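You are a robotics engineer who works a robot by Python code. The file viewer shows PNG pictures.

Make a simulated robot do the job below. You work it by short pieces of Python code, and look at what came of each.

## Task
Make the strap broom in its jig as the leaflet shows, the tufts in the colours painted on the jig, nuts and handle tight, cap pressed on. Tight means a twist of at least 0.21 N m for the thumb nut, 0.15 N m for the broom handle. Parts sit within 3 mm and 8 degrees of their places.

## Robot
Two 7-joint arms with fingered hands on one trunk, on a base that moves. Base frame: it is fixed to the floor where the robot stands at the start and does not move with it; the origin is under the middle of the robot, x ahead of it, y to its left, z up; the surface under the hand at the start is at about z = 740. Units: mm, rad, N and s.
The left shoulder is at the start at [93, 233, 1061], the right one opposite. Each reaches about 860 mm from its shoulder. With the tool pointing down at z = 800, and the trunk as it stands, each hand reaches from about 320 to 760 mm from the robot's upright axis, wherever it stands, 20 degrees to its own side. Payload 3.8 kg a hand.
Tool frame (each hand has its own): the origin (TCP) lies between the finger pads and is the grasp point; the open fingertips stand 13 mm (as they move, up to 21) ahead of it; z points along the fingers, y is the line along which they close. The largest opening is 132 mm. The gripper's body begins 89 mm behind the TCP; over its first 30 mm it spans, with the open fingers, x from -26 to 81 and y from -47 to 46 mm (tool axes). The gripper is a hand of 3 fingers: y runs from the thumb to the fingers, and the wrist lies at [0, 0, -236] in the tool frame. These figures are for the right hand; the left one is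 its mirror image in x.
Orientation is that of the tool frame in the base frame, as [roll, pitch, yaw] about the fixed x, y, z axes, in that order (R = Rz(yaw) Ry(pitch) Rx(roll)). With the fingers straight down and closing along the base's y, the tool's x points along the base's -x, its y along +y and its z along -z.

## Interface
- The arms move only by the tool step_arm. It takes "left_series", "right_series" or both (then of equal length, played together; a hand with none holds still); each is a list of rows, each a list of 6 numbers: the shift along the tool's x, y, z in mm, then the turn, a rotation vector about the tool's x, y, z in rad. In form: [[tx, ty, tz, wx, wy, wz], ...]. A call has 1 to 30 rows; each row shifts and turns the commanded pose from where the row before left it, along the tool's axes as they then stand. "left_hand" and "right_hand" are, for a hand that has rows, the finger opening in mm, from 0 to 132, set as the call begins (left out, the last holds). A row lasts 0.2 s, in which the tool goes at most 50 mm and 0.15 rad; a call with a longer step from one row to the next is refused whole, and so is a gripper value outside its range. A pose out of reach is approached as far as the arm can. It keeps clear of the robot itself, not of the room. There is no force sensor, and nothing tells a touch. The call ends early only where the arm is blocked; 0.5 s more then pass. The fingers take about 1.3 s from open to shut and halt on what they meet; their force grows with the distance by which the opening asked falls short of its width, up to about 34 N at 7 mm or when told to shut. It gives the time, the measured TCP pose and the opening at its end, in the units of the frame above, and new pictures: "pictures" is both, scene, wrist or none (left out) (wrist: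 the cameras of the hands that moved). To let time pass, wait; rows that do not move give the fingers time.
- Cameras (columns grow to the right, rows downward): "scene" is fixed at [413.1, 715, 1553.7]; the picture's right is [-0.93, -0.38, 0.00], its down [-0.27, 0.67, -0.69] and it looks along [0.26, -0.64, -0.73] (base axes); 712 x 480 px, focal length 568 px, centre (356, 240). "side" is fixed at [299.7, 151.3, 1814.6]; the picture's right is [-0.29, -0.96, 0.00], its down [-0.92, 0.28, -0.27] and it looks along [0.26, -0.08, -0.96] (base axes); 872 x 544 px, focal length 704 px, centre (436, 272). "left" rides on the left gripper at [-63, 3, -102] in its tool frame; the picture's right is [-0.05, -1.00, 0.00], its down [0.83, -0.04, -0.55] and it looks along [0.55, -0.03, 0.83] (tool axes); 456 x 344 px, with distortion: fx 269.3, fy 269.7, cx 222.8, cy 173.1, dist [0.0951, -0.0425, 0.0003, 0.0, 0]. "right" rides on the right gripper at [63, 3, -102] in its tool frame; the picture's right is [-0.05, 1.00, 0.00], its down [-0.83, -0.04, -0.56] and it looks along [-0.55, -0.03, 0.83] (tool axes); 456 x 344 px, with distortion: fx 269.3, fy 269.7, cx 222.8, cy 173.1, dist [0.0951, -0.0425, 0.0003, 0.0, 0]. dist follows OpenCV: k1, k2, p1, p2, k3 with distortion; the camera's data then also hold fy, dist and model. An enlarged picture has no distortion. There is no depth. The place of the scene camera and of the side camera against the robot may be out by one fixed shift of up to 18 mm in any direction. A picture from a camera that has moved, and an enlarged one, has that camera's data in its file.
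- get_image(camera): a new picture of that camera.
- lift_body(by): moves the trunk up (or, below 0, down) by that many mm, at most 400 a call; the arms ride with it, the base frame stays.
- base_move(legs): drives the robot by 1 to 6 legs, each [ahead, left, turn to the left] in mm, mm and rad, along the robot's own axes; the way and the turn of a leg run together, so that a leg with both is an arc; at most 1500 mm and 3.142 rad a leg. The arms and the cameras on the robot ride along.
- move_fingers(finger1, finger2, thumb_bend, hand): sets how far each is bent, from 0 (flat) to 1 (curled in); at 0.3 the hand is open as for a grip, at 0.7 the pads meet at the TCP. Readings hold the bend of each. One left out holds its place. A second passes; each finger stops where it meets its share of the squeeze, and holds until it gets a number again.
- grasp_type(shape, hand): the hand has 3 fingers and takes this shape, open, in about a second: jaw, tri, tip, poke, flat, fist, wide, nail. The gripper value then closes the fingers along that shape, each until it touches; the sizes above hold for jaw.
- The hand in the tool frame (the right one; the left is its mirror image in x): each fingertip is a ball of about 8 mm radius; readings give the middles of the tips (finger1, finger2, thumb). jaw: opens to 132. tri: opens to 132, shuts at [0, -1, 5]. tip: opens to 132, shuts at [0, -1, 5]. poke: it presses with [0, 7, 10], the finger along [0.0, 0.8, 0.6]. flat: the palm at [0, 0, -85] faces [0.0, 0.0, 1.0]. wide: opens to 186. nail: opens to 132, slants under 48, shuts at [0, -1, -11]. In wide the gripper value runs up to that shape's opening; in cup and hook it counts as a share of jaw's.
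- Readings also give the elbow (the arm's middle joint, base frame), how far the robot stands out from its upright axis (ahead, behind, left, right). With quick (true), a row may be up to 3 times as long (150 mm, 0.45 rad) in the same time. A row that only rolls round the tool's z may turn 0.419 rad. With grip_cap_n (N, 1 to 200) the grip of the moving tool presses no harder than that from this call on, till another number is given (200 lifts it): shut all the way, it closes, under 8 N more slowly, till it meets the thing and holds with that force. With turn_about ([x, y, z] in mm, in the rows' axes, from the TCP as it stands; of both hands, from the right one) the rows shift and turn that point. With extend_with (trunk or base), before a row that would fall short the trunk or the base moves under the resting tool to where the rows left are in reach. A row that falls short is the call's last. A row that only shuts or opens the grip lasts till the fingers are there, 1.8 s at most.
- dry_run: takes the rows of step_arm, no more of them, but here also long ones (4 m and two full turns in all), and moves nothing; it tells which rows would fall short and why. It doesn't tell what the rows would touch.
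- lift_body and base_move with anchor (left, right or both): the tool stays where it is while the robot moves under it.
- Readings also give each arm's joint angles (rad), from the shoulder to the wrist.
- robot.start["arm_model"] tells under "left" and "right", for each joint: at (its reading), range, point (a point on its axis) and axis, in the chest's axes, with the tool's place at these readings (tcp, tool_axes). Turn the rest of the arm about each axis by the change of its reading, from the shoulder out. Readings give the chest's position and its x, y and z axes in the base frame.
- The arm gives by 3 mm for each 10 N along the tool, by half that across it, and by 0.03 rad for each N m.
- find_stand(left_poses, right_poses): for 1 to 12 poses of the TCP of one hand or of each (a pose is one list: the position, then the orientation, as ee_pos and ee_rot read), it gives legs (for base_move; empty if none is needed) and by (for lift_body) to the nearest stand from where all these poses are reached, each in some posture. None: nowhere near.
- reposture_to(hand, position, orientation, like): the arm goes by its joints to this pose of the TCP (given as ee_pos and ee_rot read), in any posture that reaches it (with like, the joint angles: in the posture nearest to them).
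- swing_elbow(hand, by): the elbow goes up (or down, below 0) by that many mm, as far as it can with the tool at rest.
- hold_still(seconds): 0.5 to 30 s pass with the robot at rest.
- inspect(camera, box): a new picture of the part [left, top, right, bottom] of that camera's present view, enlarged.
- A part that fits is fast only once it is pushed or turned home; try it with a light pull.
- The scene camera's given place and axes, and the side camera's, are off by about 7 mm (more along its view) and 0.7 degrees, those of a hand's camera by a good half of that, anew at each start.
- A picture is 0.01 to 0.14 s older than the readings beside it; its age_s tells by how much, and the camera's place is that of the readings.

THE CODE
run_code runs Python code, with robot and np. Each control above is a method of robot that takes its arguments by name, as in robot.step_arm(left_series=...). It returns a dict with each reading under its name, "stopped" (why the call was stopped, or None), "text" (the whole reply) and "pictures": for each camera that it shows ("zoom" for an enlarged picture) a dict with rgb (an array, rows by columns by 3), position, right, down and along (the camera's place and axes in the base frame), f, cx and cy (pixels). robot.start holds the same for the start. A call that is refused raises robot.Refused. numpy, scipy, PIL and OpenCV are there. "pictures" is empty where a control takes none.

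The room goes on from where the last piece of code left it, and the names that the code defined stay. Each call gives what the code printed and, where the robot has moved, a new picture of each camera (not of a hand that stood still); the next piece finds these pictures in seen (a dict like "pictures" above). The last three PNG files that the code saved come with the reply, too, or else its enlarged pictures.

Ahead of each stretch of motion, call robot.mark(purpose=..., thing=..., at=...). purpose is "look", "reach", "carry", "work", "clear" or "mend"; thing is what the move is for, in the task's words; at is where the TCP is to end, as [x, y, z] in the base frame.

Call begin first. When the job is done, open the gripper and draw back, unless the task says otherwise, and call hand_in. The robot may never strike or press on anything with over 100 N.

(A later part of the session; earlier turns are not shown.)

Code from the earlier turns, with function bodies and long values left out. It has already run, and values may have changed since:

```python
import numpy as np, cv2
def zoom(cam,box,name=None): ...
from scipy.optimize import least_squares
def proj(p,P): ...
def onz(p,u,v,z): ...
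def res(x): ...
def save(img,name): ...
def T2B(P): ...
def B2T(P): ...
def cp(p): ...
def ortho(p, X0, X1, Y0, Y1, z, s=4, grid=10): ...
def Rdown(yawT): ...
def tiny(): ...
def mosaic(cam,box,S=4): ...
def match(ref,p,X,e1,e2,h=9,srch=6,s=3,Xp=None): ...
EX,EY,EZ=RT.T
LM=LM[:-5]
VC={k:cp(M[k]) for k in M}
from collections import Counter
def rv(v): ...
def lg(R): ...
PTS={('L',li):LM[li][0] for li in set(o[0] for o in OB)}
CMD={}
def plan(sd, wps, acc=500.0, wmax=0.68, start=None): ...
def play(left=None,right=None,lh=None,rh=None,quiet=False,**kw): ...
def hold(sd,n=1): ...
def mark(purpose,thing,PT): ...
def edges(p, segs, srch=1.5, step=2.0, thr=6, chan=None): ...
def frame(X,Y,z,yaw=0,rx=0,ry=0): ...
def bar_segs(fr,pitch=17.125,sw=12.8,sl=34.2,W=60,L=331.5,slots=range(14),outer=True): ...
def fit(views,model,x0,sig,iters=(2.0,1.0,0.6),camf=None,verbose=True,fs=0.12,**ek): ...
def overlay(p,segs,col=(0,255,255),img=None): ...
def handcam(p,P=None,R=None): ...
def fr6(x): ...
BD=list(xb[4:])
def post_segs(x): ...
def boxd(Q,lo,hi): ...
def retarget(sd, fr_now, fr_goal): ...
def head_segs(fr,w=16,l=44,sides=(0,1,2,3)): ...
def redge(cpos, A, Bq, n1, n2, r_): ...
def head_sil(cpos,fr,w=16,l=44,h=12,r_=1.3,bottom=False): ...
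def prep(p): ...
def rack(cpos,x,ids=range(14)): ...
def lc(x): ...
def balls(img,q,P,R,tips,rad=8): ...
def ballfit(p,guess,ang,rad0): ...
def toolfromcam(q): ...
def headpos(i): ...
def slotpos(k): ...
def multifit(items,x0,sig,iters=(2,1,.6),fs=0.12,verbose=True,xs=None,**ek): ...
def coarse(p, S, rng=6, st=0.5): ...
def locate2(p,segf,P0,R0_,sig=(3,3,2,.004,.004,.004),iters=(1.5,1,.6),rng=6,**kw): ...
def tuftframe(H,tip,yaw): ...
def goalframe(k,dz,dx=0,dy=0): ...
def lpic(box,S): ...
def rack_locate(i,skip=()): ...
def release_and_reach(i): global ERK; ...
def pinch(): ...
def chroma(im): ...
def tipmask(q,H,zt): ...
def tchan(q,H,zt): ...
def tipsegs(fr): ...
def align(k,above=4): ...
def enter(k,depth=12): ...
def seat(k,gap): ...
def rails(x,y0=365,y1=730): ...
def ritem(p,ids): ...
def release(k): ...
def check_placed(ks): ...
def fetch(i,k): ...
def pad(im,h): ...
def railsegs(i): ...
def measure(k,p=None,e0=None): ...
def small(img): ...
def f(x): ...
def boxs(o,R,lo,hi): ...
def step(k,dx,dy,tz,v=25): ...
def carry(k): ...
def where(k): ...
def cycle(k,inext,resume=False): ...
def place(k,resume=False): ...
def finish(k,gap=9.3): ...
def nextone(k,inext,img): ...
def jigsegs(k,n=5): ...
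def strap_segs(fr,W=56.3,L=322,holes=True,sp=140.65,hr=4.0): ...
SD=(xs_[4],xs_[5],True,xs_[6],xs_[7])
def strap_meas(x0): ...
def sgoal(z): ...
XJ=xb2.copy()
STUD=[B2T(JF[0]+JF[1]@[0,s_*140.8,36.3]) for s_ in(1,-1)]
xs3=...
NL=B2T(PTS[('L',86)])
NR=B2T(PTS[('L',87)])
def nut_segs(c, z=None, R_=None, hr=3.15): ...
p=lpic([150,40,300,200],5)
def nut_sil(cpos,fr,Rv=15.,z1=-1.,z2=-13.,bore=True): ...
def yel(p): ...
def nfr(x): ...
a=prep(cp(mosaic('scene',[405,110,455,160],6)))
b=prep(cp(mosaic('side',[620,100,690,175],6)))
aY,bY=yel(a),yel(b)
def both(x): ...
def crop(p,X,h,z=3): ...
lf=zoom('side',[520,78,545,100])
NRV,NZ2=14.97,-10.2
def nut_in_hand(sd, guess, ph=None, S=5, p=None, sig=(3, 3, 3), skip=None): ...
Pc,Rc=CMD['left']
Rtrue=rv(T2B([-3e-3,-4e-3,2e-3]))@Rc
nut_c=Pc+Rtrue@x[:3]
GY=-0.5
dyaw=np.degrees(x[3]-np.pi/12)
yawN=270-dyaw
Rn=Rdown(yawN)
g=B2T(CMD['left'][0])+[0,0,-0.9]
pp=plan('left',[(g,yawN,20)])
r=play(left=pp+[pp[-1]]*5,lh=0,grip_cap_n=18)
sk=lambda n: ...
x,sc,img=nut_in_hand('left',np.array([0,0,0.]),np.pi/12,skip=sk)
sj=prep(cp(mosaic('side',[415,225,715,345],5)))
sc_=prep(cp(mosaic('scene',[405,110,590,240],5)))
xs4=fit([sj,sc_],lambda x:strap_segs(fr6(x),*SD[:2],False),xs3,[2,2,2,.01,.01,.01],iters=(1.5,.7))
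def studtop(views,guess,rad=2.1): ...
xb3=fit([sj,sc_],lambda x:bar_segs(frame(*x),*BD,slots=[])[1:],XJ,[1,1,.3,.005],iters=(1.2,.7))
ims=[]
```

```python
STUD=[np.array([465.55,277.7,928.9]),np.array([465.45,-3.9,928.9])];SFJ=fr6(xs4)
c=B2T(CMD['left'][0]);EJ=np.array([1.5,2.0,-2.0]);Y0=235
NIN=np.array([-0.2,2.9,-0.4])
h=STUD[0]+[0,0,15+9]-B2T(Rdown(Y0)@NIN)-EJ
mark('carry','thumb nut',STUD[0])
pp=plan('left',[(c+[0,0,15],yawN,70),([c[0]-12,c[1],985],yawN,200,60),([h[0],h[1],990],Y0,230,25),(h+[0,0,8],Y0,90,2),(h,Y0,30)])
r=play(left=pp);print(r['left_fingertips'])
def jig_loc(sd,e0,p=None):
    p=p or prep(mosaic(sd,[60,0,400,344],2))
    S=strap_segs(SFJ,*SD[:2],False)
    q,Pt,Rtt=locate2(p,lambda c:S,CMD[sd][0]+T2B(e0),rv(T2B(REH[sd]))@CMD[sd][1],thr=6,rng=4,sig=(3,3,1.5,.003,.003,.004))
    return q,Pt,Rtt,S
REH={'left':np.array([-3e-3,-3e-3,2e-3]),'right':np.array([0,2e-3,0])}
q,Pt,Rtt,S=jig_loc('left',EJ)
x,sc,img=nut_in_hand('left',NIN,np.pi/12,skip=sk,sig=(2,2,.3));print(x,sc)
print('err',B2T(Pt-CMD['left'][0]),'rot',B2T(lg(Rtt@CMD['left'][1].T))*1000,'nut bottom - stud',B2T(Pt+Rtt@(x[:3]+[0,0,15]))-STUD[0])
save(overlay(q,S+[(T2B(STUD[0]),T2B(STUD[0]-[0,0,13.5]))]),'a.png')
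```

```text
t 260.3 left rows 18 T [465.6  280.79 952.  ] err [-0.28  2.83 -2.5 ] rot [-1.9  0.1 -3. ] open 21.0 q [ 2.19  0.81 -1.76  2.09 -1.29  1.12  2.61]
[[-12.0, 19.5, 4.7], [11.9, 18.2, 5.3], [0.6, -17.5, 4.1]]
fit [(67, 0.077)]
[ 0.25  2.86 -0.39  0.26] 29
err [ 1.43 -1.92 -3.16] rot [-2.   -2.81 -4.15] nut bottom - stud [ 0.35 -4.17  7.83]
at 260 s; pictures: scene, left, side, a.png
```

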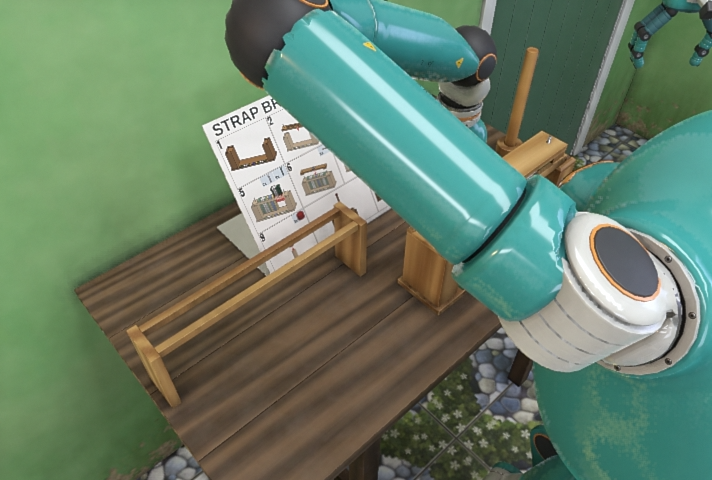

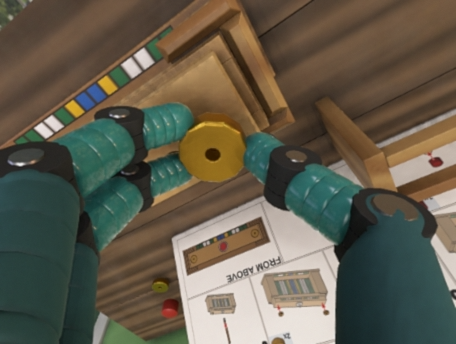

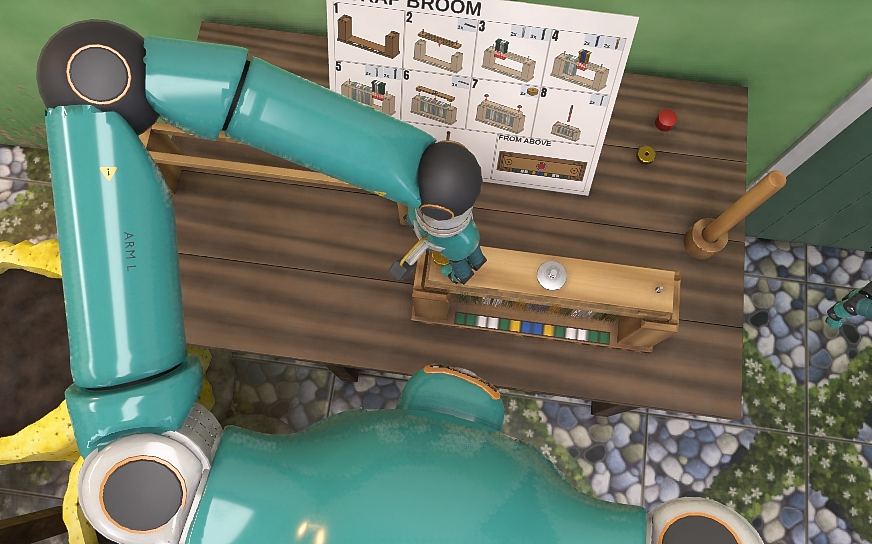

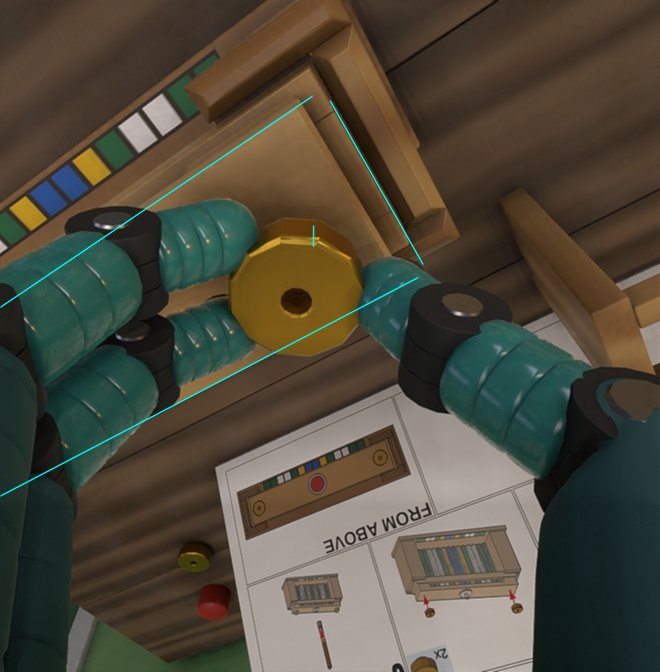

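```python
def locate_lm(p,P0,R0_,segs=None,verbose=True):
    P,R=P0,R0_
    for srch in(9,3):
        q=handcam(p,P,R);X=[];UV=[];G=[]
        for li,(X0,e1,e2,gp,h) in enumerate(LM):
            if gp not in('sq','leaf') or ('L',li) not in PTS: continue
            uv,m=match(VC['side1'] if gp=='sq' else VC['side0'],q,PTS[('L',li)],e1,e2,h=h,srch=srch,s=2)
            if m>0.88: X.append(PTS[('L',li)]);UV.append(uv);G.append(gp)
        X=np.array(X);UV=np.array(UV)
        if len(X)<3: print('few landmarks',len(X)); return q,P,R
        def f(x):
            e=(proj(handcam(p,P0+x[:3],rv(x[3:])@R0_),X)-UV)/(0.25*p['f']/540);n=np.linalg.norm(e,axis=1,keepdims=True)
            return np.r_[(e/(1+(n/2)**2)**.25).ravel(),x[:3]/3,x[3:]/.006]
        so=least_squares(f,np.zeros(6),x_scale=[1,1,1,.002,.002,.002]);P,R=P0+so.x[:3],rv(so.x[3:])@R0_
    if verbose: print('landmarks',dict(Counter(G)),'med px',np.median(np.abs(so.fun[:-6])*.25).round(2))
    return handcam(p,P,R),P,R
p=prep(mosaic('left',[0,0,456,344],2))
q,Pt,Rtt=locate_lm(p,CMD['left'][0]+T2B(EJ),rv(T2B(REH['left']))@CMD['left'][1])
NIN=x[:3].copy()
print('err',B2T(Pt-CMD['left'][0]),'rot',B2T(lg(Rtt@CMD['left'][1].T))*1000,'nut bottom - stud',B2T(Pt+Rtt@(NIN+[0,0,15]))-STUD[0])
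sn=prep(cp(mosaic('side',[420,235,470,285],6)))
nf=(Pt+Rtt@NIN,Rtt@rv([0,0,x[3]])@np.diag([1,-1,-1.]))
u,v=proj(sn,nf[0])[0].astype(int)
im=overlay(sn,nut_sil(sn['position'],nf,NRV,-1,NZ2))[v-110:v+110,u-110:u+110]
save(np.hstack([pad(overlay(q,S)[:440,150:620],440),cv2.resize(im,(440,440),interpolation=cv2.INTER_CUBIC)]),'a.png')
```

```text
landmarks {'leaf': 16, 'sq': 10} med px 0.05
err [ 1.66  5.72 -3.2 ] rot [-1.83  3.43 -2.61] nut bottom - stud [0.5  3.47 7.8 ]
at 260 s; pictures: a.png
```

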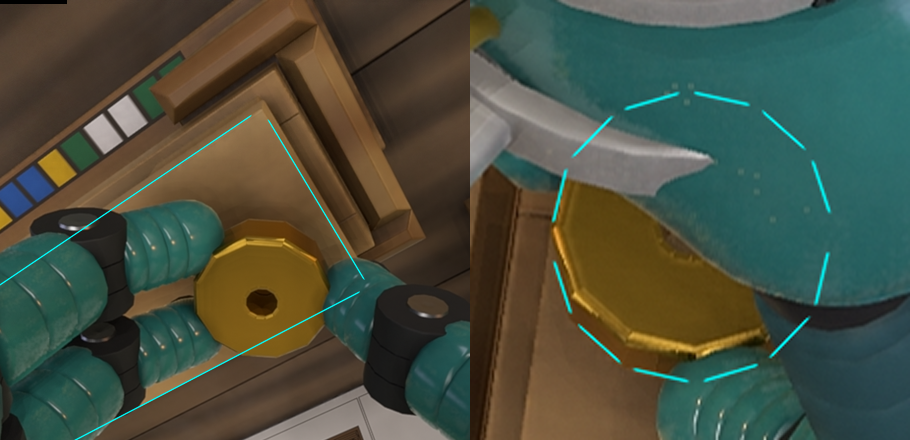

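```python
NS={}
def nut_state(sd,j,e0,nin=None,sig=(2,2,1.0)):
    p=prep(mosaic(sd,[0,0,456,344],2))
    q,Pt,Rtt=locate_lm(p,CMD[sd][0]+T2B(e0),rv(T2B(REH[sd]))@CMD[sd][1])
    x,sc,img=nut_in_hand(sd,NIN if nin is None else nin,None,skip=sk,sig=sig)
    off=B2T(Pt+Rtt@(x[:3]+[0,0,15]))-STUD[j];err=B2T(Pt-CMD[sd][0])
    print('nut in hand',x[:3],'phase %.1f'%np.degrees(x[3]),sc,'| bottom-stud',off,'err',err,'rot',(B2T(lg(Rtt@CMD[sd][1].T))*1000).round(1))
    NS.update(off=off,err=err,x=x,img=img,q=q,P=Pt,R=Rtt);return off
c=B2T(CMD['left'][0])
r=play(left=plan('left',[(c+[-0.5,-3.5,-3],Y0,20,2),(c+[-0.5,-3.5,-6.0],Y0,15)]))
off=nut_state('left',0,np.array([1.66,5.7,-3.2]),sig=(2,2,.3))
if np.abs(off[:2]).max()<1.2:
    c=B2T(CMD['left'][0])
    r=play(left=plan('left',[(c+[-off[0]*.7,-off[1]*.7,-off[2]*.5],Y0,10,1),(c+[-off[0]*.7,-off[1]*.7,-off[2]-4.5],Y0,15)]));print(r['left_fingertips'])
    off=nut_state('left',0,NS['err'],sig=(2,2,.5))
save(NS['img'][150:600,80:560],'a.png')
```

```text
t 261.4 left rows 3 T [466.16 276.52 948.7 ] err [0.79 2.06 0.2 ] rot [-1.9  0.1 -3. ] open 21.0 q [ 2.18  0.79 -1.76  2.08 -1.3   1.11  2.62]
landmarks {'leaf': 15, 'sq': 10} med px 0.05
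nut in hand [ 0.25  2.88 -0.38] phase 15.2 29 | bottom-stud [ 0.88 -1.15  2.81] err [ 2.55  4.63 -2.18] rot [-2.7  3.1 -2.2]
t 262.5 left rows 3 T [466.69 277.76 942.5 ] err [1.93 2.5  1.31] rot [-1.9  0.1 -3. ] open 21.0 q [ 2.17  0.79 -1.77  2.09 -1.32  1.1   2.63]
[[-12.0, 19.5, 4.7], [11.9, 18.2, 5.3], [0.6, -17.5, 4.1]]
landmarks {'leaf': 15, 'sq': 10} med px 0.05
nut in hand [ 0.3   2.88 -0.3 ] phase 15.2 29 | bottom-stud [ 0.48 -0.65 -3.57] err [ 2.73  4.36 -1.16] rot [-2.7  2.9 -2.6]
at 262 s; pictures: scene, left, side, a.png
```

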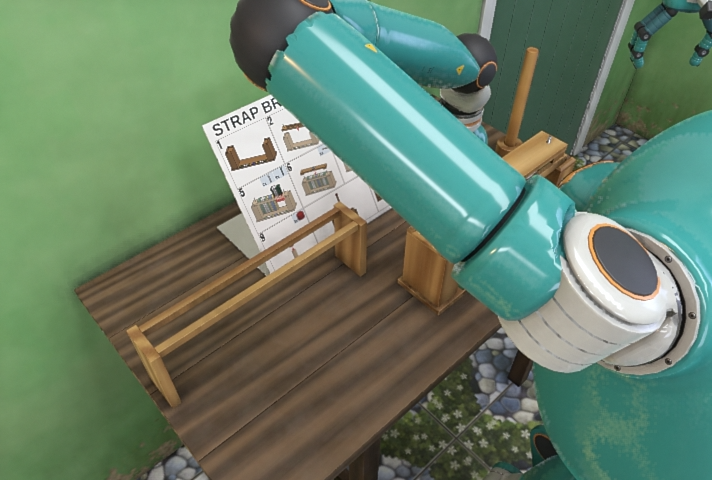

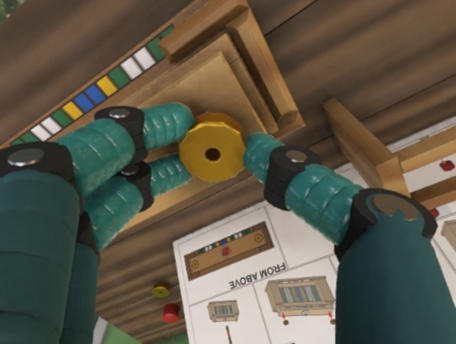

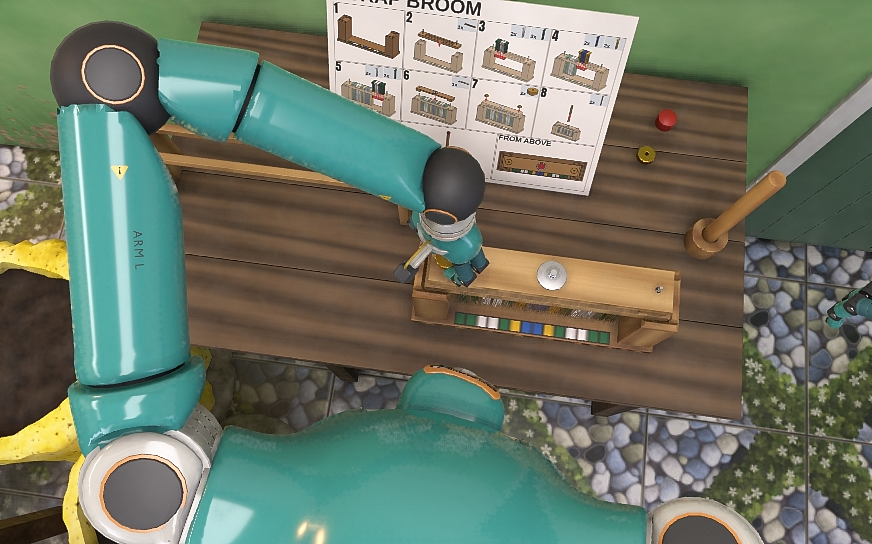

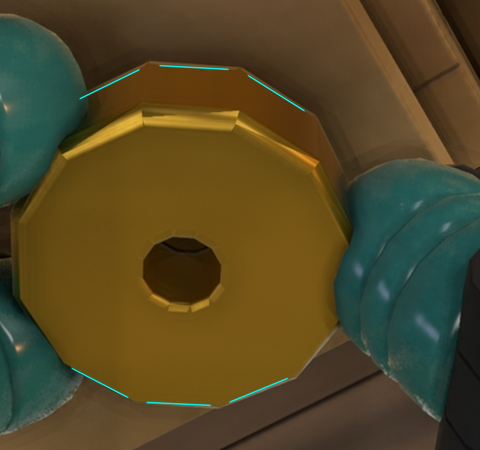

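```python
c=B2T(CMD['left'][0])
r=play(left=plan('left',[(c+[-0.3,0.4,-3.0],Y0,12)]));print(r['left_fingertips'])
off=nut_state('left',0,NS['err'],sig=(2,2,.5))
save(NS['img'][150:600,80:560],'a.png')
```

```text
t 263.2 left rows 2 T [465.24 277.08 938.9 ] err [0.78 1.42 0.71] rot [-1.9  0.1 -3. ] open 21.0 q [ 2.17  0.78 -1.77  2.09 -1.33  1.1   2.63]
[[-12.0, 19.5, 4.7], [11.9, 18.2, 5.3], [0.6, -17.5, 4.1]]
landmarks {'leaf': 15, 'sq': 10} med px 0.05
nut in hand [ 0.34  2.93 -0.23] phase 15.1 29 | bottom-stud [ 0.51 -0.69 -7.63] err [ 3.07  3.97 -2.16] rot [-2.4  3.6 -2.1]
at 263 s; pictures: scene, left, side, a.png
```

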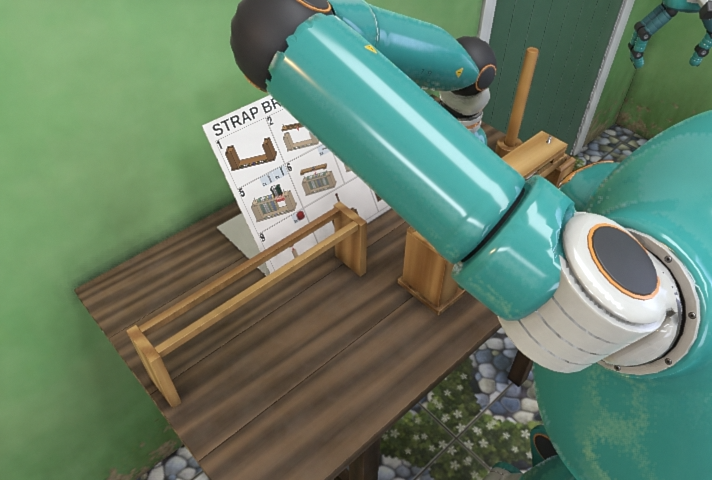

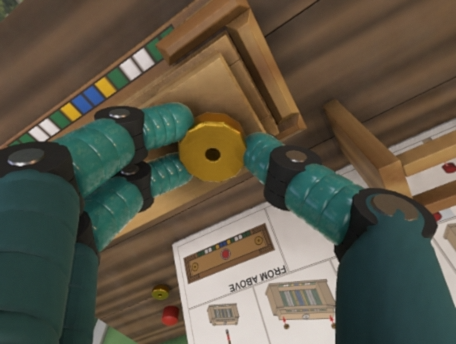

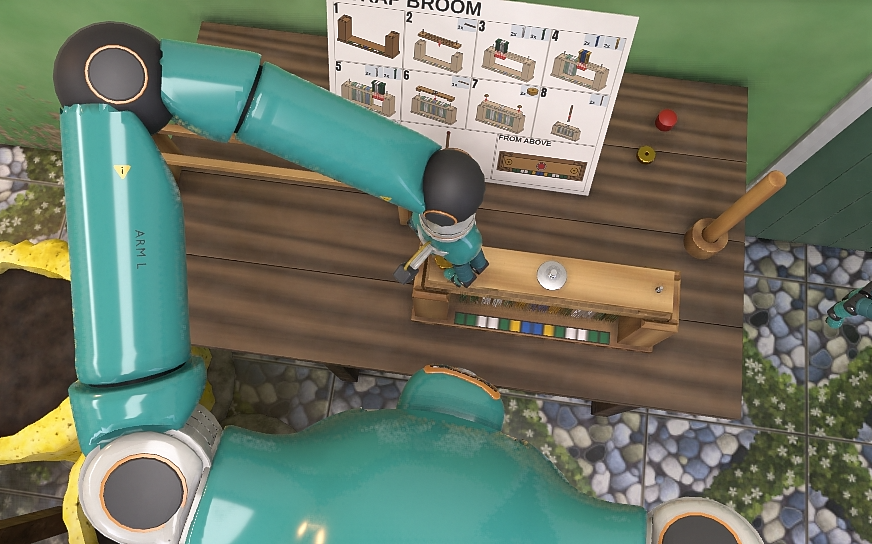

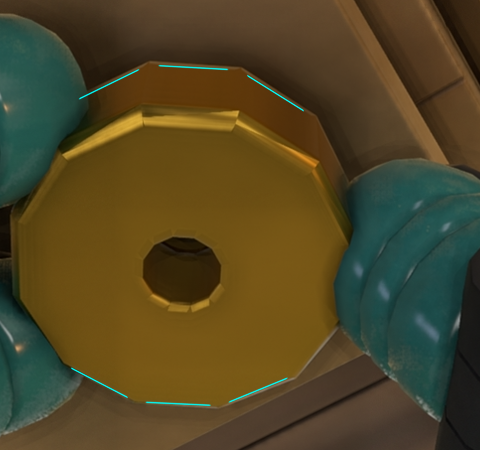

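```python
c=B2T(CMD['left'][0])
r=play(left=plan('left',[(c+[-0.3,0.4,-5.0],Y0,12)]));print(r['left_fingertips'])
off=nut_state('left',0,NS['err'],sig=(2,2,.5))
save(NS['img'][150:600,80:560],'a.png')
```

```text
t 264.0 left rows 3 T [465.92 277.51 934.8 ] err [1.76 1.45 1.61] rot [-4.2 -3.2 -2. ] open 21.1 q [ 2.16  0.78 -1.78  2.09 -1.34  1.09  2.64]
[[-11.5, 18.1, 5.1], [11.9, 18.2, 5.3], [0.6, -17.5, 4.1]]
landmarks {'leaf': 15, 'sq': 10} med px 0.06
nut in hand [ 0.53  2.86 -0.54] phase 14.7 28 | bottom-stud [  0.35  -0.51 -10.23] err [ 2.98  3.83 -0.07] rot [-4.8  1.5 -2.6]
at 264 s; pictures: scene, side, a.png
```

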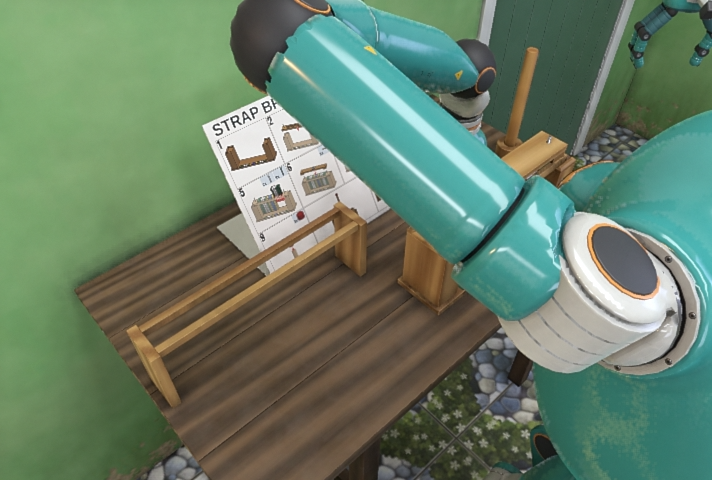

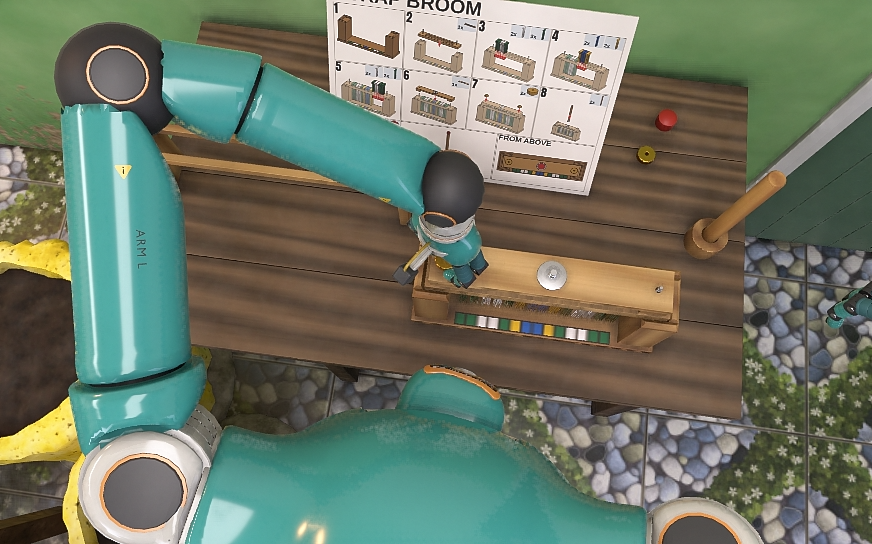

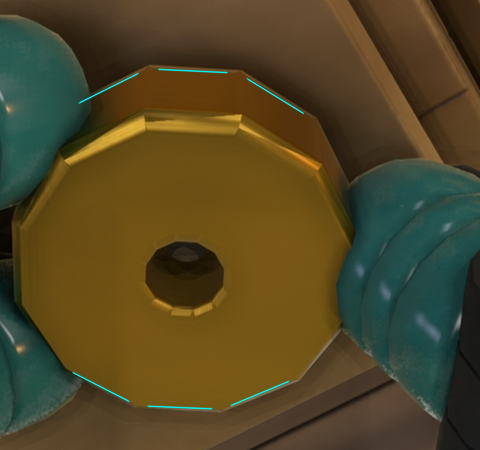

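```python
YAW={'left':Y0}
def twist(sd,deg,feed=0.,axis=(0,1.8,0),rate=0.25,shift=(0,0,0),**kw):
    # deg>0: clockwise seen from above, about the held thing's axis
    P,R=CMD[sd];c=P+R@np.array(axis,float);n=int(np.ceil(abs(np.radians(deg))/rate))+1
    w=np.ones(n);w[0]=w[-1]=0.5;u=np.cumsum(w)/w.sum();poses=[]
    for s_ in u:
        Rz=rv([0,0,-np.radians(deg)*s_]);poses.append((c+Rz@(P-c)+s_*(T2B(shift)-[0,0,feed]),Rz@R))
    YAW[sd]-=deg
    return play(**{sd:poses},quick=True,**kw)
mark('work','thumb nut',STUD[0])
r=twist('left',170,feed=0.5);print(r['left_fingertips'])
off=nut_state('left',0,np.array([1.8,2.5,-1]),nin=NS['x'][:3],sig=(2,2,.5))
save(NS['img'][150:600,80:560],'a.png')
```

```text
t 266.9 left rows 13 T [463.45 275.47 934.2 ] err [1.09 2.51 1.51] rot [-1.6 -4.8  0.9] open 21.1 q [ 2.    0.79 -1.58  2.1  -1.43  1.26 -0.27]
[[-11.5, 18.1, 5.1], [11.9, 18.2, 5.3], [-0.4, -19.3, 3.3]]
few landmarks 0
nut in hand [ 0.26  2.57 -0.77] phase 14.6 26 | bottom-stud [ -0.5    0.16 -11.45] err [ 1.8  2.5 -1. ] rot [-3. -3.  2.]
at 267 s; pictures: scene, left, side, a.png
```

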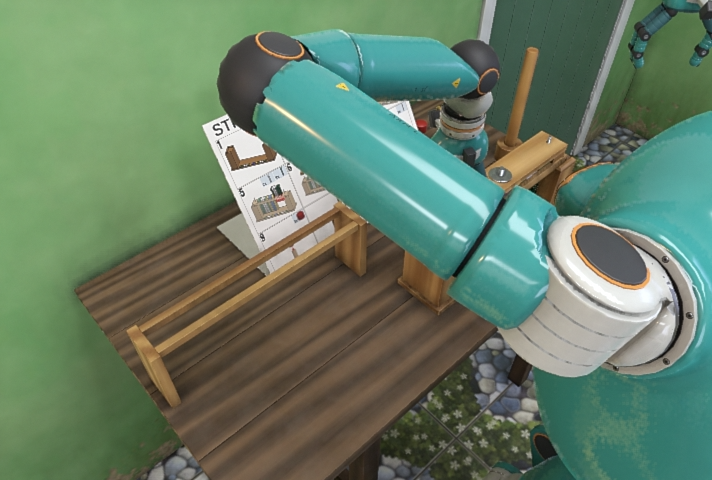

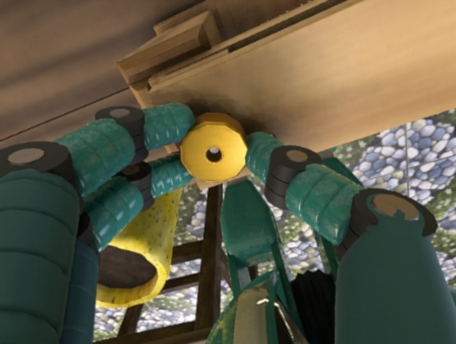

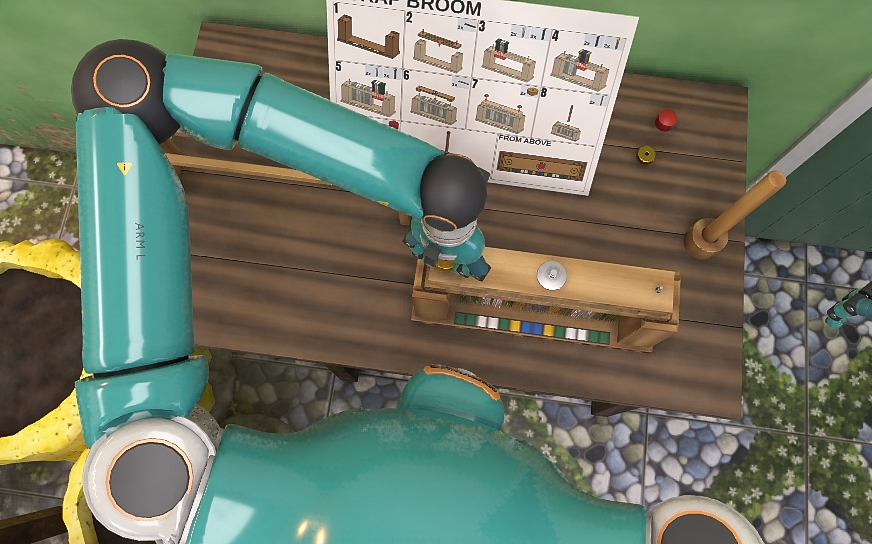

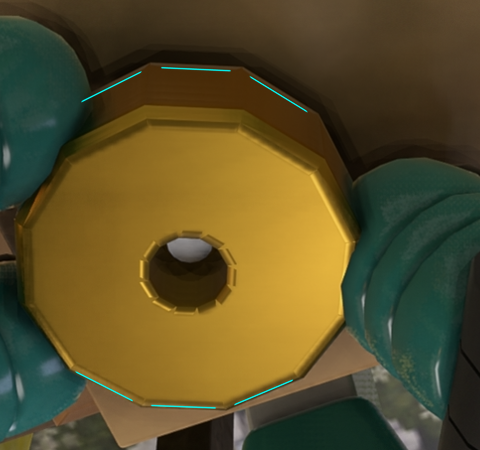

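```python
def bore(sd):
    a=robot.inspect(camera=sd,box=[176,126,252,183])['pictures']['zoom'];return a['rgb']
b0=bore('left')
r=twist('left',148,feed=1.0);print(r['left_fingertips'])
x,sc,img=nut_in_hand('left',NS['x'][:3],None,skip=sk,sig=(2,2,.5));print(x[:3],np.degrees(x[3]),sc)
save(np.hstack([b0,bore('left')]),'a.png')
```

```text
t 269.6 left rows 12 T [463.32 279.28 934.1 ] err [0.42 2.9  2.41] rot [-2.2 -3.3 -1.1] open 21.0 q [ 1.9   0.8  -1.48  2.1  -1.48  1.36 -2.85]
[[-11.5, 18.1, 5.1], [11.9, 18.2, 5.3], [-0.4, -19.3, 3.3]]
[ 0.43  2.69 -1.13] 13.992225243234701 28
at 270 s; pictures: scene, left, side, a.png
```

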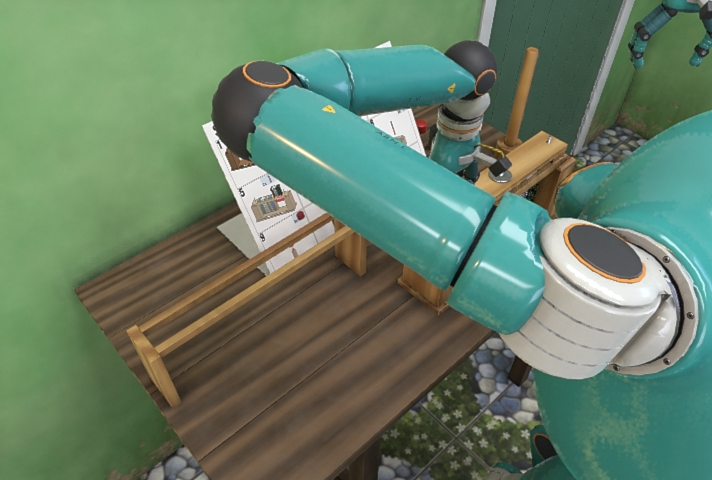

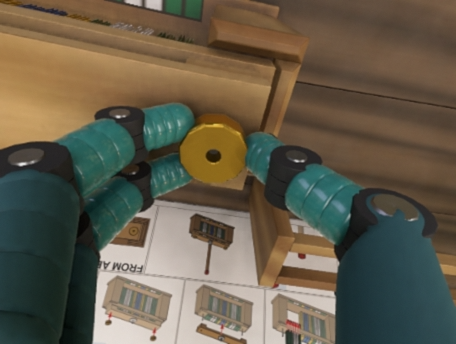

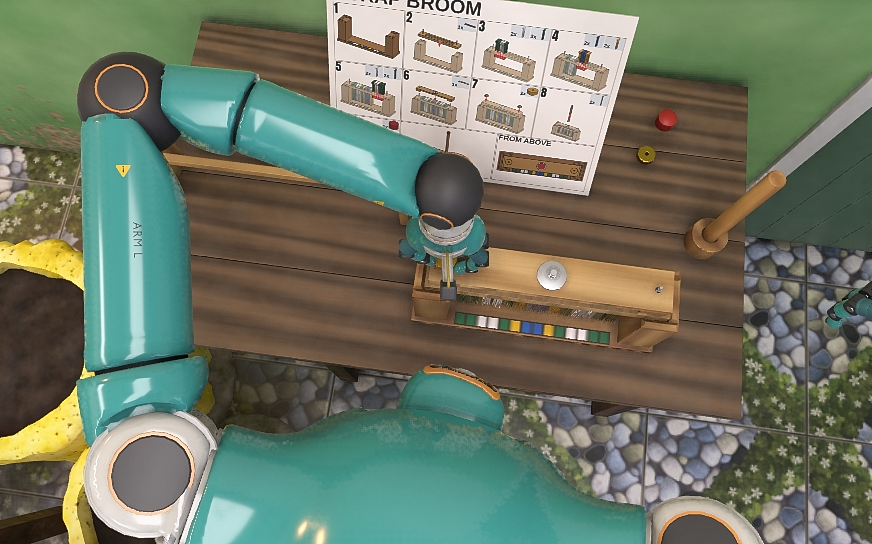

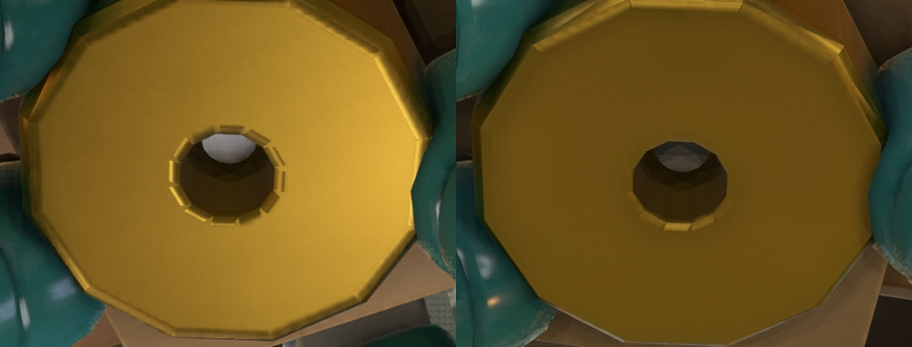

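```python
off=nut_state('left',0,np.array([1.5,4.5,0]),nin=x[:3],sig=(2,2,.5));tiny()
```

```text
landmarks {'leaf': 12} med px 0.05
nut in hand [ 0.37  2.7  -1.23] phase 14.0 28 | bottom-stud [  0.08  -0.17 -11.36] err [ 2.    3.83 -0.38] rot [-3.5 -2.3  1.4]
at 270 s; pictures: a.png
```

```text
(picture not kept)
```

```python
def regrip(sd,deg,dz=0.,cap=18,op=40,axis=(0,1.8,0)):
    hk={'left':'lh','right':'rh'}[sd]
    play(**{sd:hold(sd),hk:op},quiet=True)
    P,R=CMD[sd];c=P+R@np.array(axis,float);n=int(np.ceil(abs(np.radians(deg))/0.38))+1
    w=np.ones(n);w[0]=w[-1]=0.5;u=np.cumsum(w)/w.sum();poses=[]
    for s_ in u:
        Rz=rv([0,0,np.radians(deg)*s_]);poses.append((c+Rz@(P-c)+[0,0,dz*min(1,s_*12)],Rz@R))
    YAW[sd]+=deg
    return play(**{sd:poses},quick=True)
r=regrip('left',330,dz=2.2)
x,sc,img=nut_in_hand('left',np.array([0,2.,-.5]),None,sig=(2,2,2));print(x[:3],np.degrees(x[3]),sc)
if np.abs(x[:3]-[0,2.5,-.6]).max()<2:
    r=play(left=hold('left'),lh=0,grip_cap_n=18,quiet=True);print(r['left_fingertips'])
    off=nut_state('left',0,np.array([2.7,4.2,-2]),nin=x[:3],sig=(2,2,.5))
    r=twist('left',328,feed=1.1,rate=0.3);print(r['left_fingertips'])
    off=nut_state('left',0,np.array([2,3.8,-2]),nin=NS['x'][:3],sig=(2,2,.5))
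save(bore('left'),'a.png')
```

```text
t 274.8 left rows 17 T [463.89 278.77 933.4 ] err [ 0.06  2.53 -0.49] rot [ 1.4 -6.   2.6] open 40.0 q [ 2.21  0.78 -1.8   2.1  -1.32  1.07  2.86]
[ 1.06  3.01 -0.96] 14.141404972174229 50
[[-11.3, 19.4, 4.9], [12.2, 21.0, 4.4], [-0.7, -18.2, 3.5]]
landmarks {'leaf': 18, 'sq': 11} med px 0.08
nut in hand [ 1.09  3.5  -1.02] phase 14.1 29 | bottom-stud [  0.64  -0.23 -10.73] err [ 2.74  4.87 -1.74] rot [-0.3  0.5 -2.9]
t 280.8 left rows 21 T [464.01 279.71 932.1 ] err [ 1.16  3.34 -0.69] rot [-2.9 -4.5  2. ] open 21.3 q [ 1.91  0.8  -1.49  2.1  -1.47  1.34 -2.81]
[[-11.3, 19.4, 4.9], [11.5, 19.3, 4.5], [-0.7, -18.2, 3.5]]
landmarks {'leaf': 12} med px 0.06
nut in hand [ 1.06  3.34 -1.49] phase 13.4 28 | bottom-stud [  0.39   0.69 -12.08] err [ 1.5   5.2  -2.47] rot [-3.9 -0.9  4.5]
at 281 s; pictures: scene, side, a.png
```

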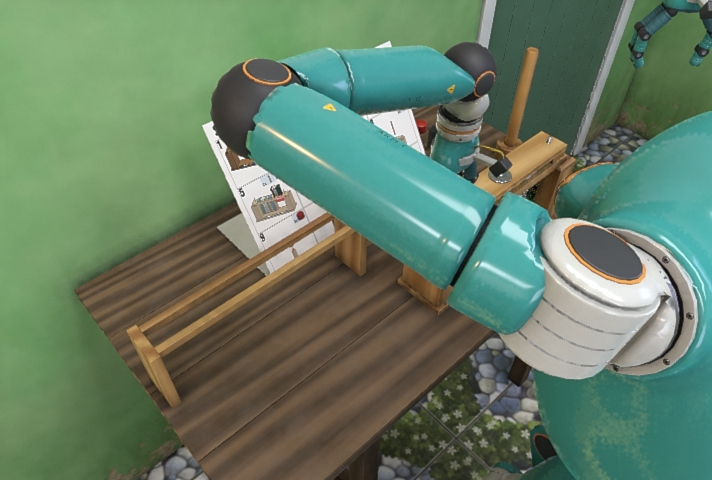

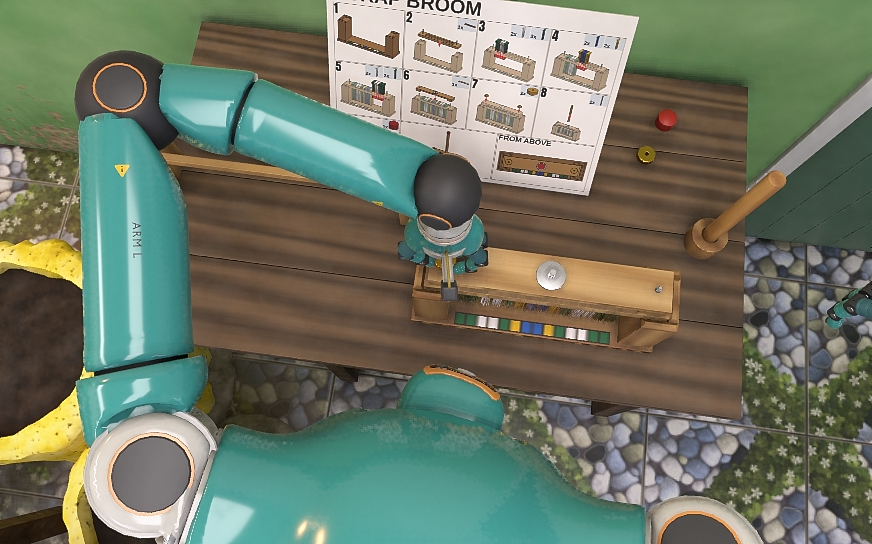

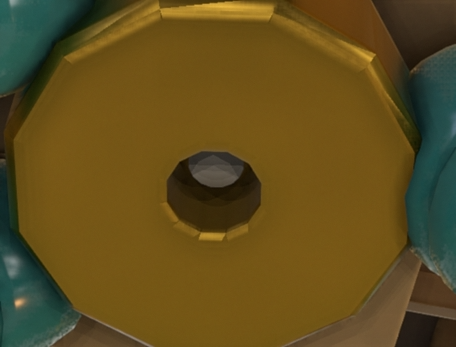

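```python
r=regrip('left',329,dz=0.8)
x,sc,img=nut_in_hand('left',np.array([0,2.,-.5]),None,sig=(2,2,2));print(x[:3],np.degrees(x[3]),sc)
if np.abs(x[:3]-[0,2.5,-.6]).max()<2:
    r=play(left=hold('left'),lh=0,grip_cap_n=18,quiet=True);print(r['left_fingertips'])
    off=nut_state('left',0,np.array([2.7,4.6,-2]),nin=x[:3],sig=(2,2,.3));b0=bore('left')
    r=twist('left',250,feed=0.7,rate=0.25);print(r['left_fingertips'])
    x,sc,img=nut_in_hand('left',NS['x'][:3],None,skip=sk,sig=(2,2,.3));print(x[:3],np.degrees(x[3]),sc)
save(np.hstack([b0,bore('left')]),'a.png')
```

```text
t 285.9 left rows 17 T [464.68 279.69 932.  ] err [ 0.88  3.43 -1.59] rot [-0.2 -2.1  5.1] open 39.5 q [ 2.2   0.78 -1.81  2.1  -1.32  1.07  2.88]
[ 1.09  2.6  -1.72] 12.132961111487713 50
[[-12.1, 18.1, 4.4], [12.2, 18.9, 4.7], [0.7, -17.1, 3.3]]
landmarks {'leaf': 18, 'sq': 10} med px 0.07
nut in hand [ 1.44  3.09 -1.76] phase 12.2 28 | bottom-stud [  0.66   0.76 -11.73] err [ 2.27  5.61 -3.17] rot [-0.3  2.7  1. ]
t 291.6 left rows 19 T [460.17 276.58 932.4 ] err [-1.16  1.93 -0.49] rot [-6.   0.8 -1.8] open 21.2 q [ 1.94  0.8  -1.53  2.11 -1.46  1.31 -1.44]
[[-12.1, 18.1, 4.4], [12.2, 18.9, 4.7], [0.5, -19.0, 4.2]]
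[ 0.75  2.73 -1.88] 11.588380503497545 27
at 292 s; pictures: scene, left, side, a.png
```

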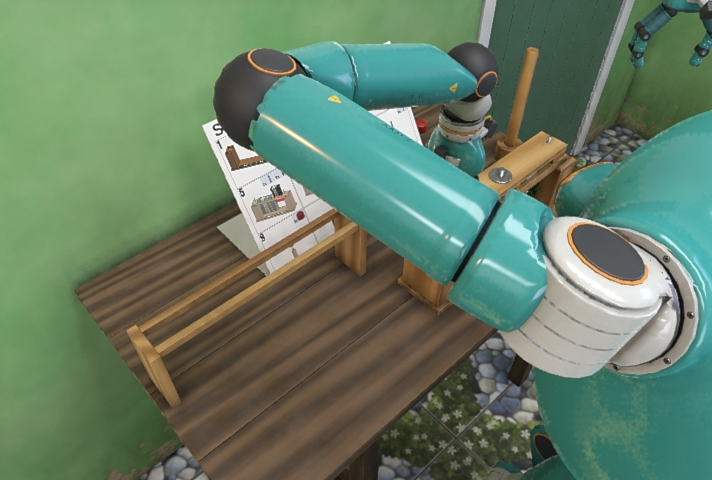

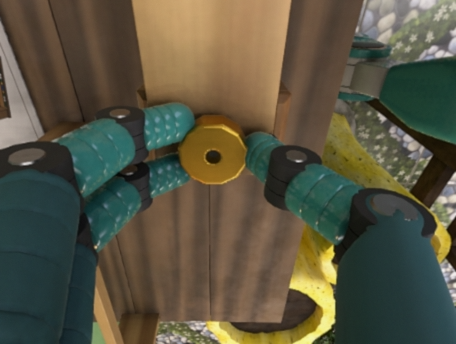

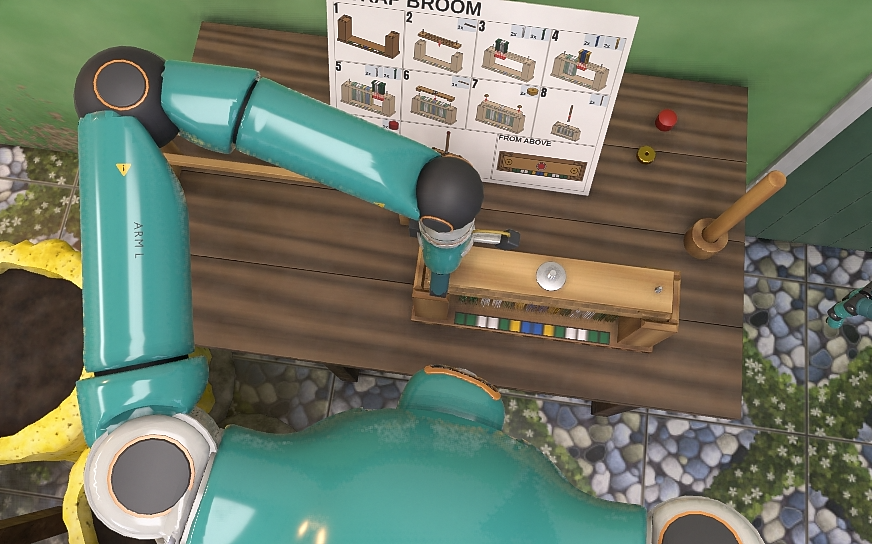

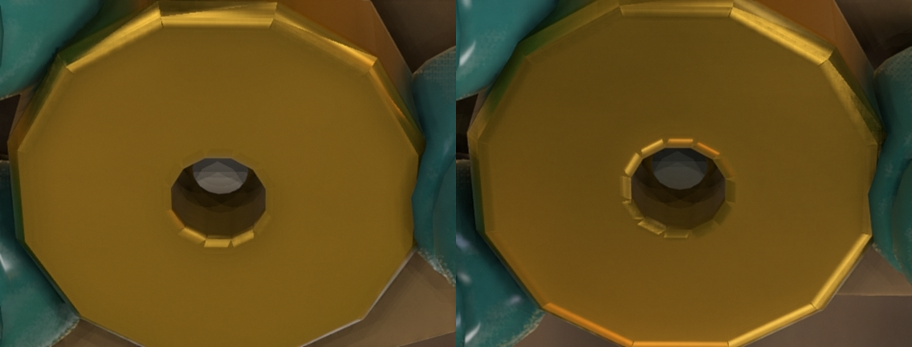

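```python
r=twist('left',80,feed=0.1,rate=0.22);print(r['left_fingertips'])
off=nut_state('left',0,np.array([1.8,4.5,-2.3]),nin=x[:3],sig=(2,2,.3));b0=bore('left')
sj=prep(cp(mosaic('side',[480,240,715,345],5)))
xs5=fit([sj],lambda x:strap_segs(frame(x[0],x[1],915.45,x[2]),*SD[:2],False),xs4[[0,1,3]],[2,2,.01],iters=(2,1.2,.7));print('strap',xs5[:2],xs5[2]*1000)
for li in(76,80,83):
    uv,m=match(VC['side1'],sj,PTS[('L',li)],EX,EY); print(li,round(m,2),B2T(onz(sj,*uv,749.7)-PTS[('L',li)]) if uv is not None else None)
save(b0,'a.png')
```

```text
t 293.5 left rows 8 T [463.56 279.94 931.  ] err [ 0.69  3.57 -1.79] rot [-2.4 -1.3 -1.5] open 20.8 q [ 1.9   0.81 -1.48  2.11 -1.48  1.35 -2.83]
[[-12.3, 18.8, 4.8], [12.2, 18.9, 4.7], [0.5, -18.1, 3.4]]
landmarks {'leaf': 12} med px 0.06
nut in hand [ 0.93  3.27 -1.57] phase 12.4 28 | bottom-stud [ -0.91   1.23 -13.56] err [ 0.35  5.73 -4.03] rot [-5.4 -3.6 -1. ]
fit [(269, np.float64(0.034))]
strap [465.65 137.82] -1.7298880598062465
76 0.99 [-0.07  0.   -0.02]
80 1.0 [-0.04  0.02 -0.01]
83 0.99 [-0.05 -0.02 -0.01]
at 293 s; pictures: scene, left, side, a.png
```

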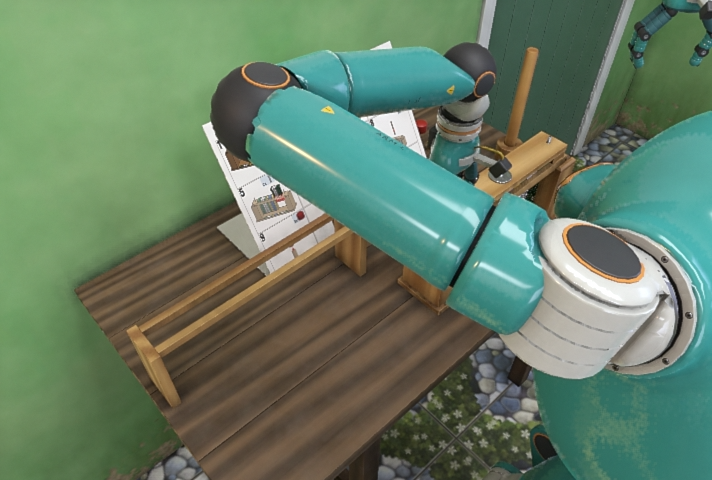

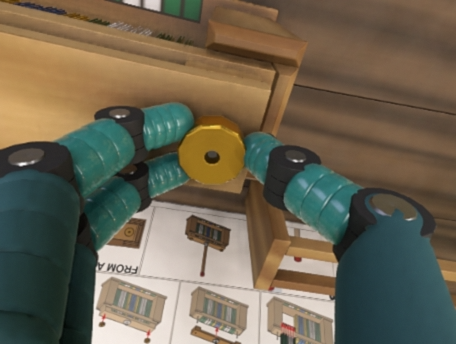

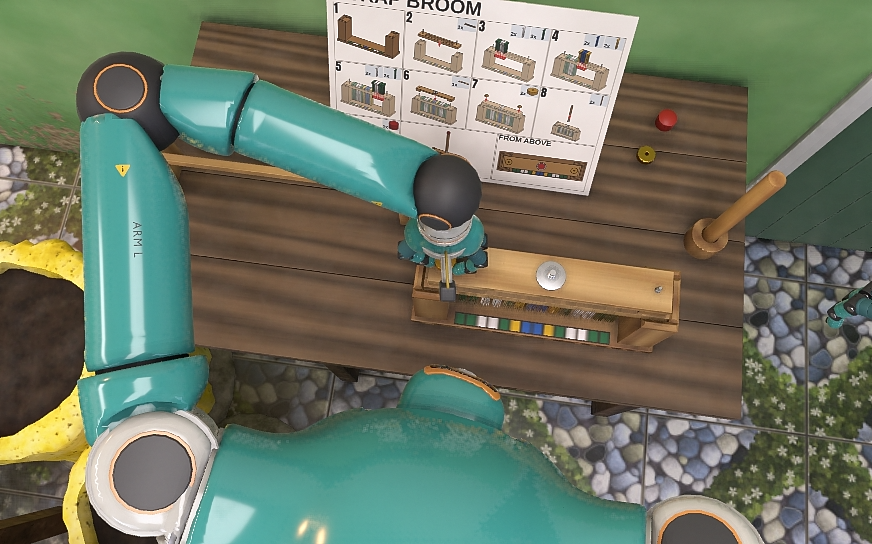

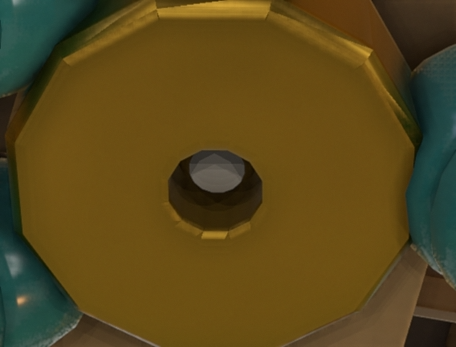

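```python
r=regrip('left',237.5,dz=1.0)
x,sc,img=nut_in_hand('left',np.array([0,2.,-.5]),None,sig=(2,2,2));print(x[:3],np.degrees(x[3]),sc)
ims=[]
def tighten(sd,stepdeg,nmax,x,axis=(0,1.8,0)):
    ph=np.degrees(x[3]);tot=0
    for n in range(nmax):
        r=twist(sd,stepdeg,feed=0.0,rate=0.2,axis=axis);tot+=stepdeg
        x,sc,img=nut_in_hand(sd,x[:3],None,skip=sk,sig=(2,2,.3));d=(np.degrees(x[3])-ph+15)%30-15;ph=np.degrees(x[3])
        print('   turned',tot,'phase %.1f change %.1f'%(ph,d),x[:3],sc,r[sd+'_fingertips']);ims.append(cv2.resize(bore(sd),None,fx=.6,fy=.6,interpolation=cv2.INTER_AREA))
        if abs(d)>3 or r['stopped']: break
    return x
if np.abs(x[:3]-[0,2.5,-.6]).max()<2.2:
    r=play(left=hold('left'),lh=0,grip_cap_n=18,quiet=True);print(r['left_fingertips'])
    x,sc,img=nut_in_hand('left',x[:3],None,skip=sk,sig=(2,2,.3));print(x[:3],np.degrees(x[3]),sc)
    x=tighten('left',45,5,x)
    save(np.hstack(ims),'a.png')
```

```text
t 297.5 left rows 12 T [464.33 276.43 933.5 ] err [-0.44  2.59 -0.29] rot [-4.1 -4.3  5.5] open 38.7 q [ 2.08  0.79 -1.67  2.1  -1.39  1.19  1.29]
[-0.26  1.5   0.65] 9.463586157896506 43
[[-11.5, 18.0, 5.3], [12.6, 18.4, 5.1], [0.2, -19.1, 3.5]]
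[0.13 1.98 0.75] 9.710792730152582 23
t 300.4 left rows 5 T [463.85 275.1  934.3 ] err [0.09 2.2  0.51] rot [-0.7 -5.6 -1.3] open 20.0 q [ 2.04  0.79 -1.62  2.1  -1.41  1.23  0.51]
   turned 45 phase 10.3 change 0.6 [0.27 2.21 0.46] 28 [[-11.5, 18.0, 5.3], [12.6, 17.0, 5.7], [0.2, -19.1, 3.5]]
t 302.4 left rows 5 T [461.58 275.47 933.7 ] err [-0.8   2.52 -0.09] rot [-1.5 -4.8  5.1] open 20.0 q [ 2.02  0.8  -1.59  2.1  -1.42  1.26 -0.26]
   turned 90 phase 10.5 change 0.2 [0.05 2.5  0.65] 23 [[-11.5, 18.0, 5.3], [12.6, 17.8, 4.9], [0.2, -19.1, 3.5]]
t 303.8 left rows 5 T [461.77 276.01 932.8 ] err [ 0.33  2.05 -0.99] rot [-1.2 -5.4  0.5] open 19.6 q [ 1.97  0.8  -1.55  2.11 -1.45  1.29 -1.04]
   turned 135 phase 10.6 change 0.1 [0.03 2.44 0.42] 27 [[-11.5, 18.0, 5.3], [12.6, 17.8, 4.9], [0.2, -19.1, 3.5]]
t 305.1 left rows 5 T [460.64 277.46 933.3 ] err [-0.85  2.13 -0.49] rot [-5.1 -1.6  0.9] open 19.4 q [ 1.95  0.81 -1.51  2.12 -1.45  1.32 -1.82]
   turned 180 phase 10.6 change 0.1 [-0.14  2.44  0.5 ] 29 [[-11.5, 18.0, 5.3], [12.6, 17.8, 4.9], [0.2, -19.1, 3.5]]
t 306.4 left rows 5 T [462.39 279.39 934.1 ] err [-0.11  3.12  0.31] rot [-2.3 -4.1  1.3] open 19.3 q [ 1.92  0.81 -1.49  2.11 -1.47  1.35 -2.61]
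   turned 225 phase 10.2 change -0.5 [-0.12  2.64  0.72] 29 [[-12.1, 17.3, 5.8], [12.6, 17.8, 4.9], [0.2, -19.1, 3.5]]
at 306 s; pictures: scene, left, side, a.png
```

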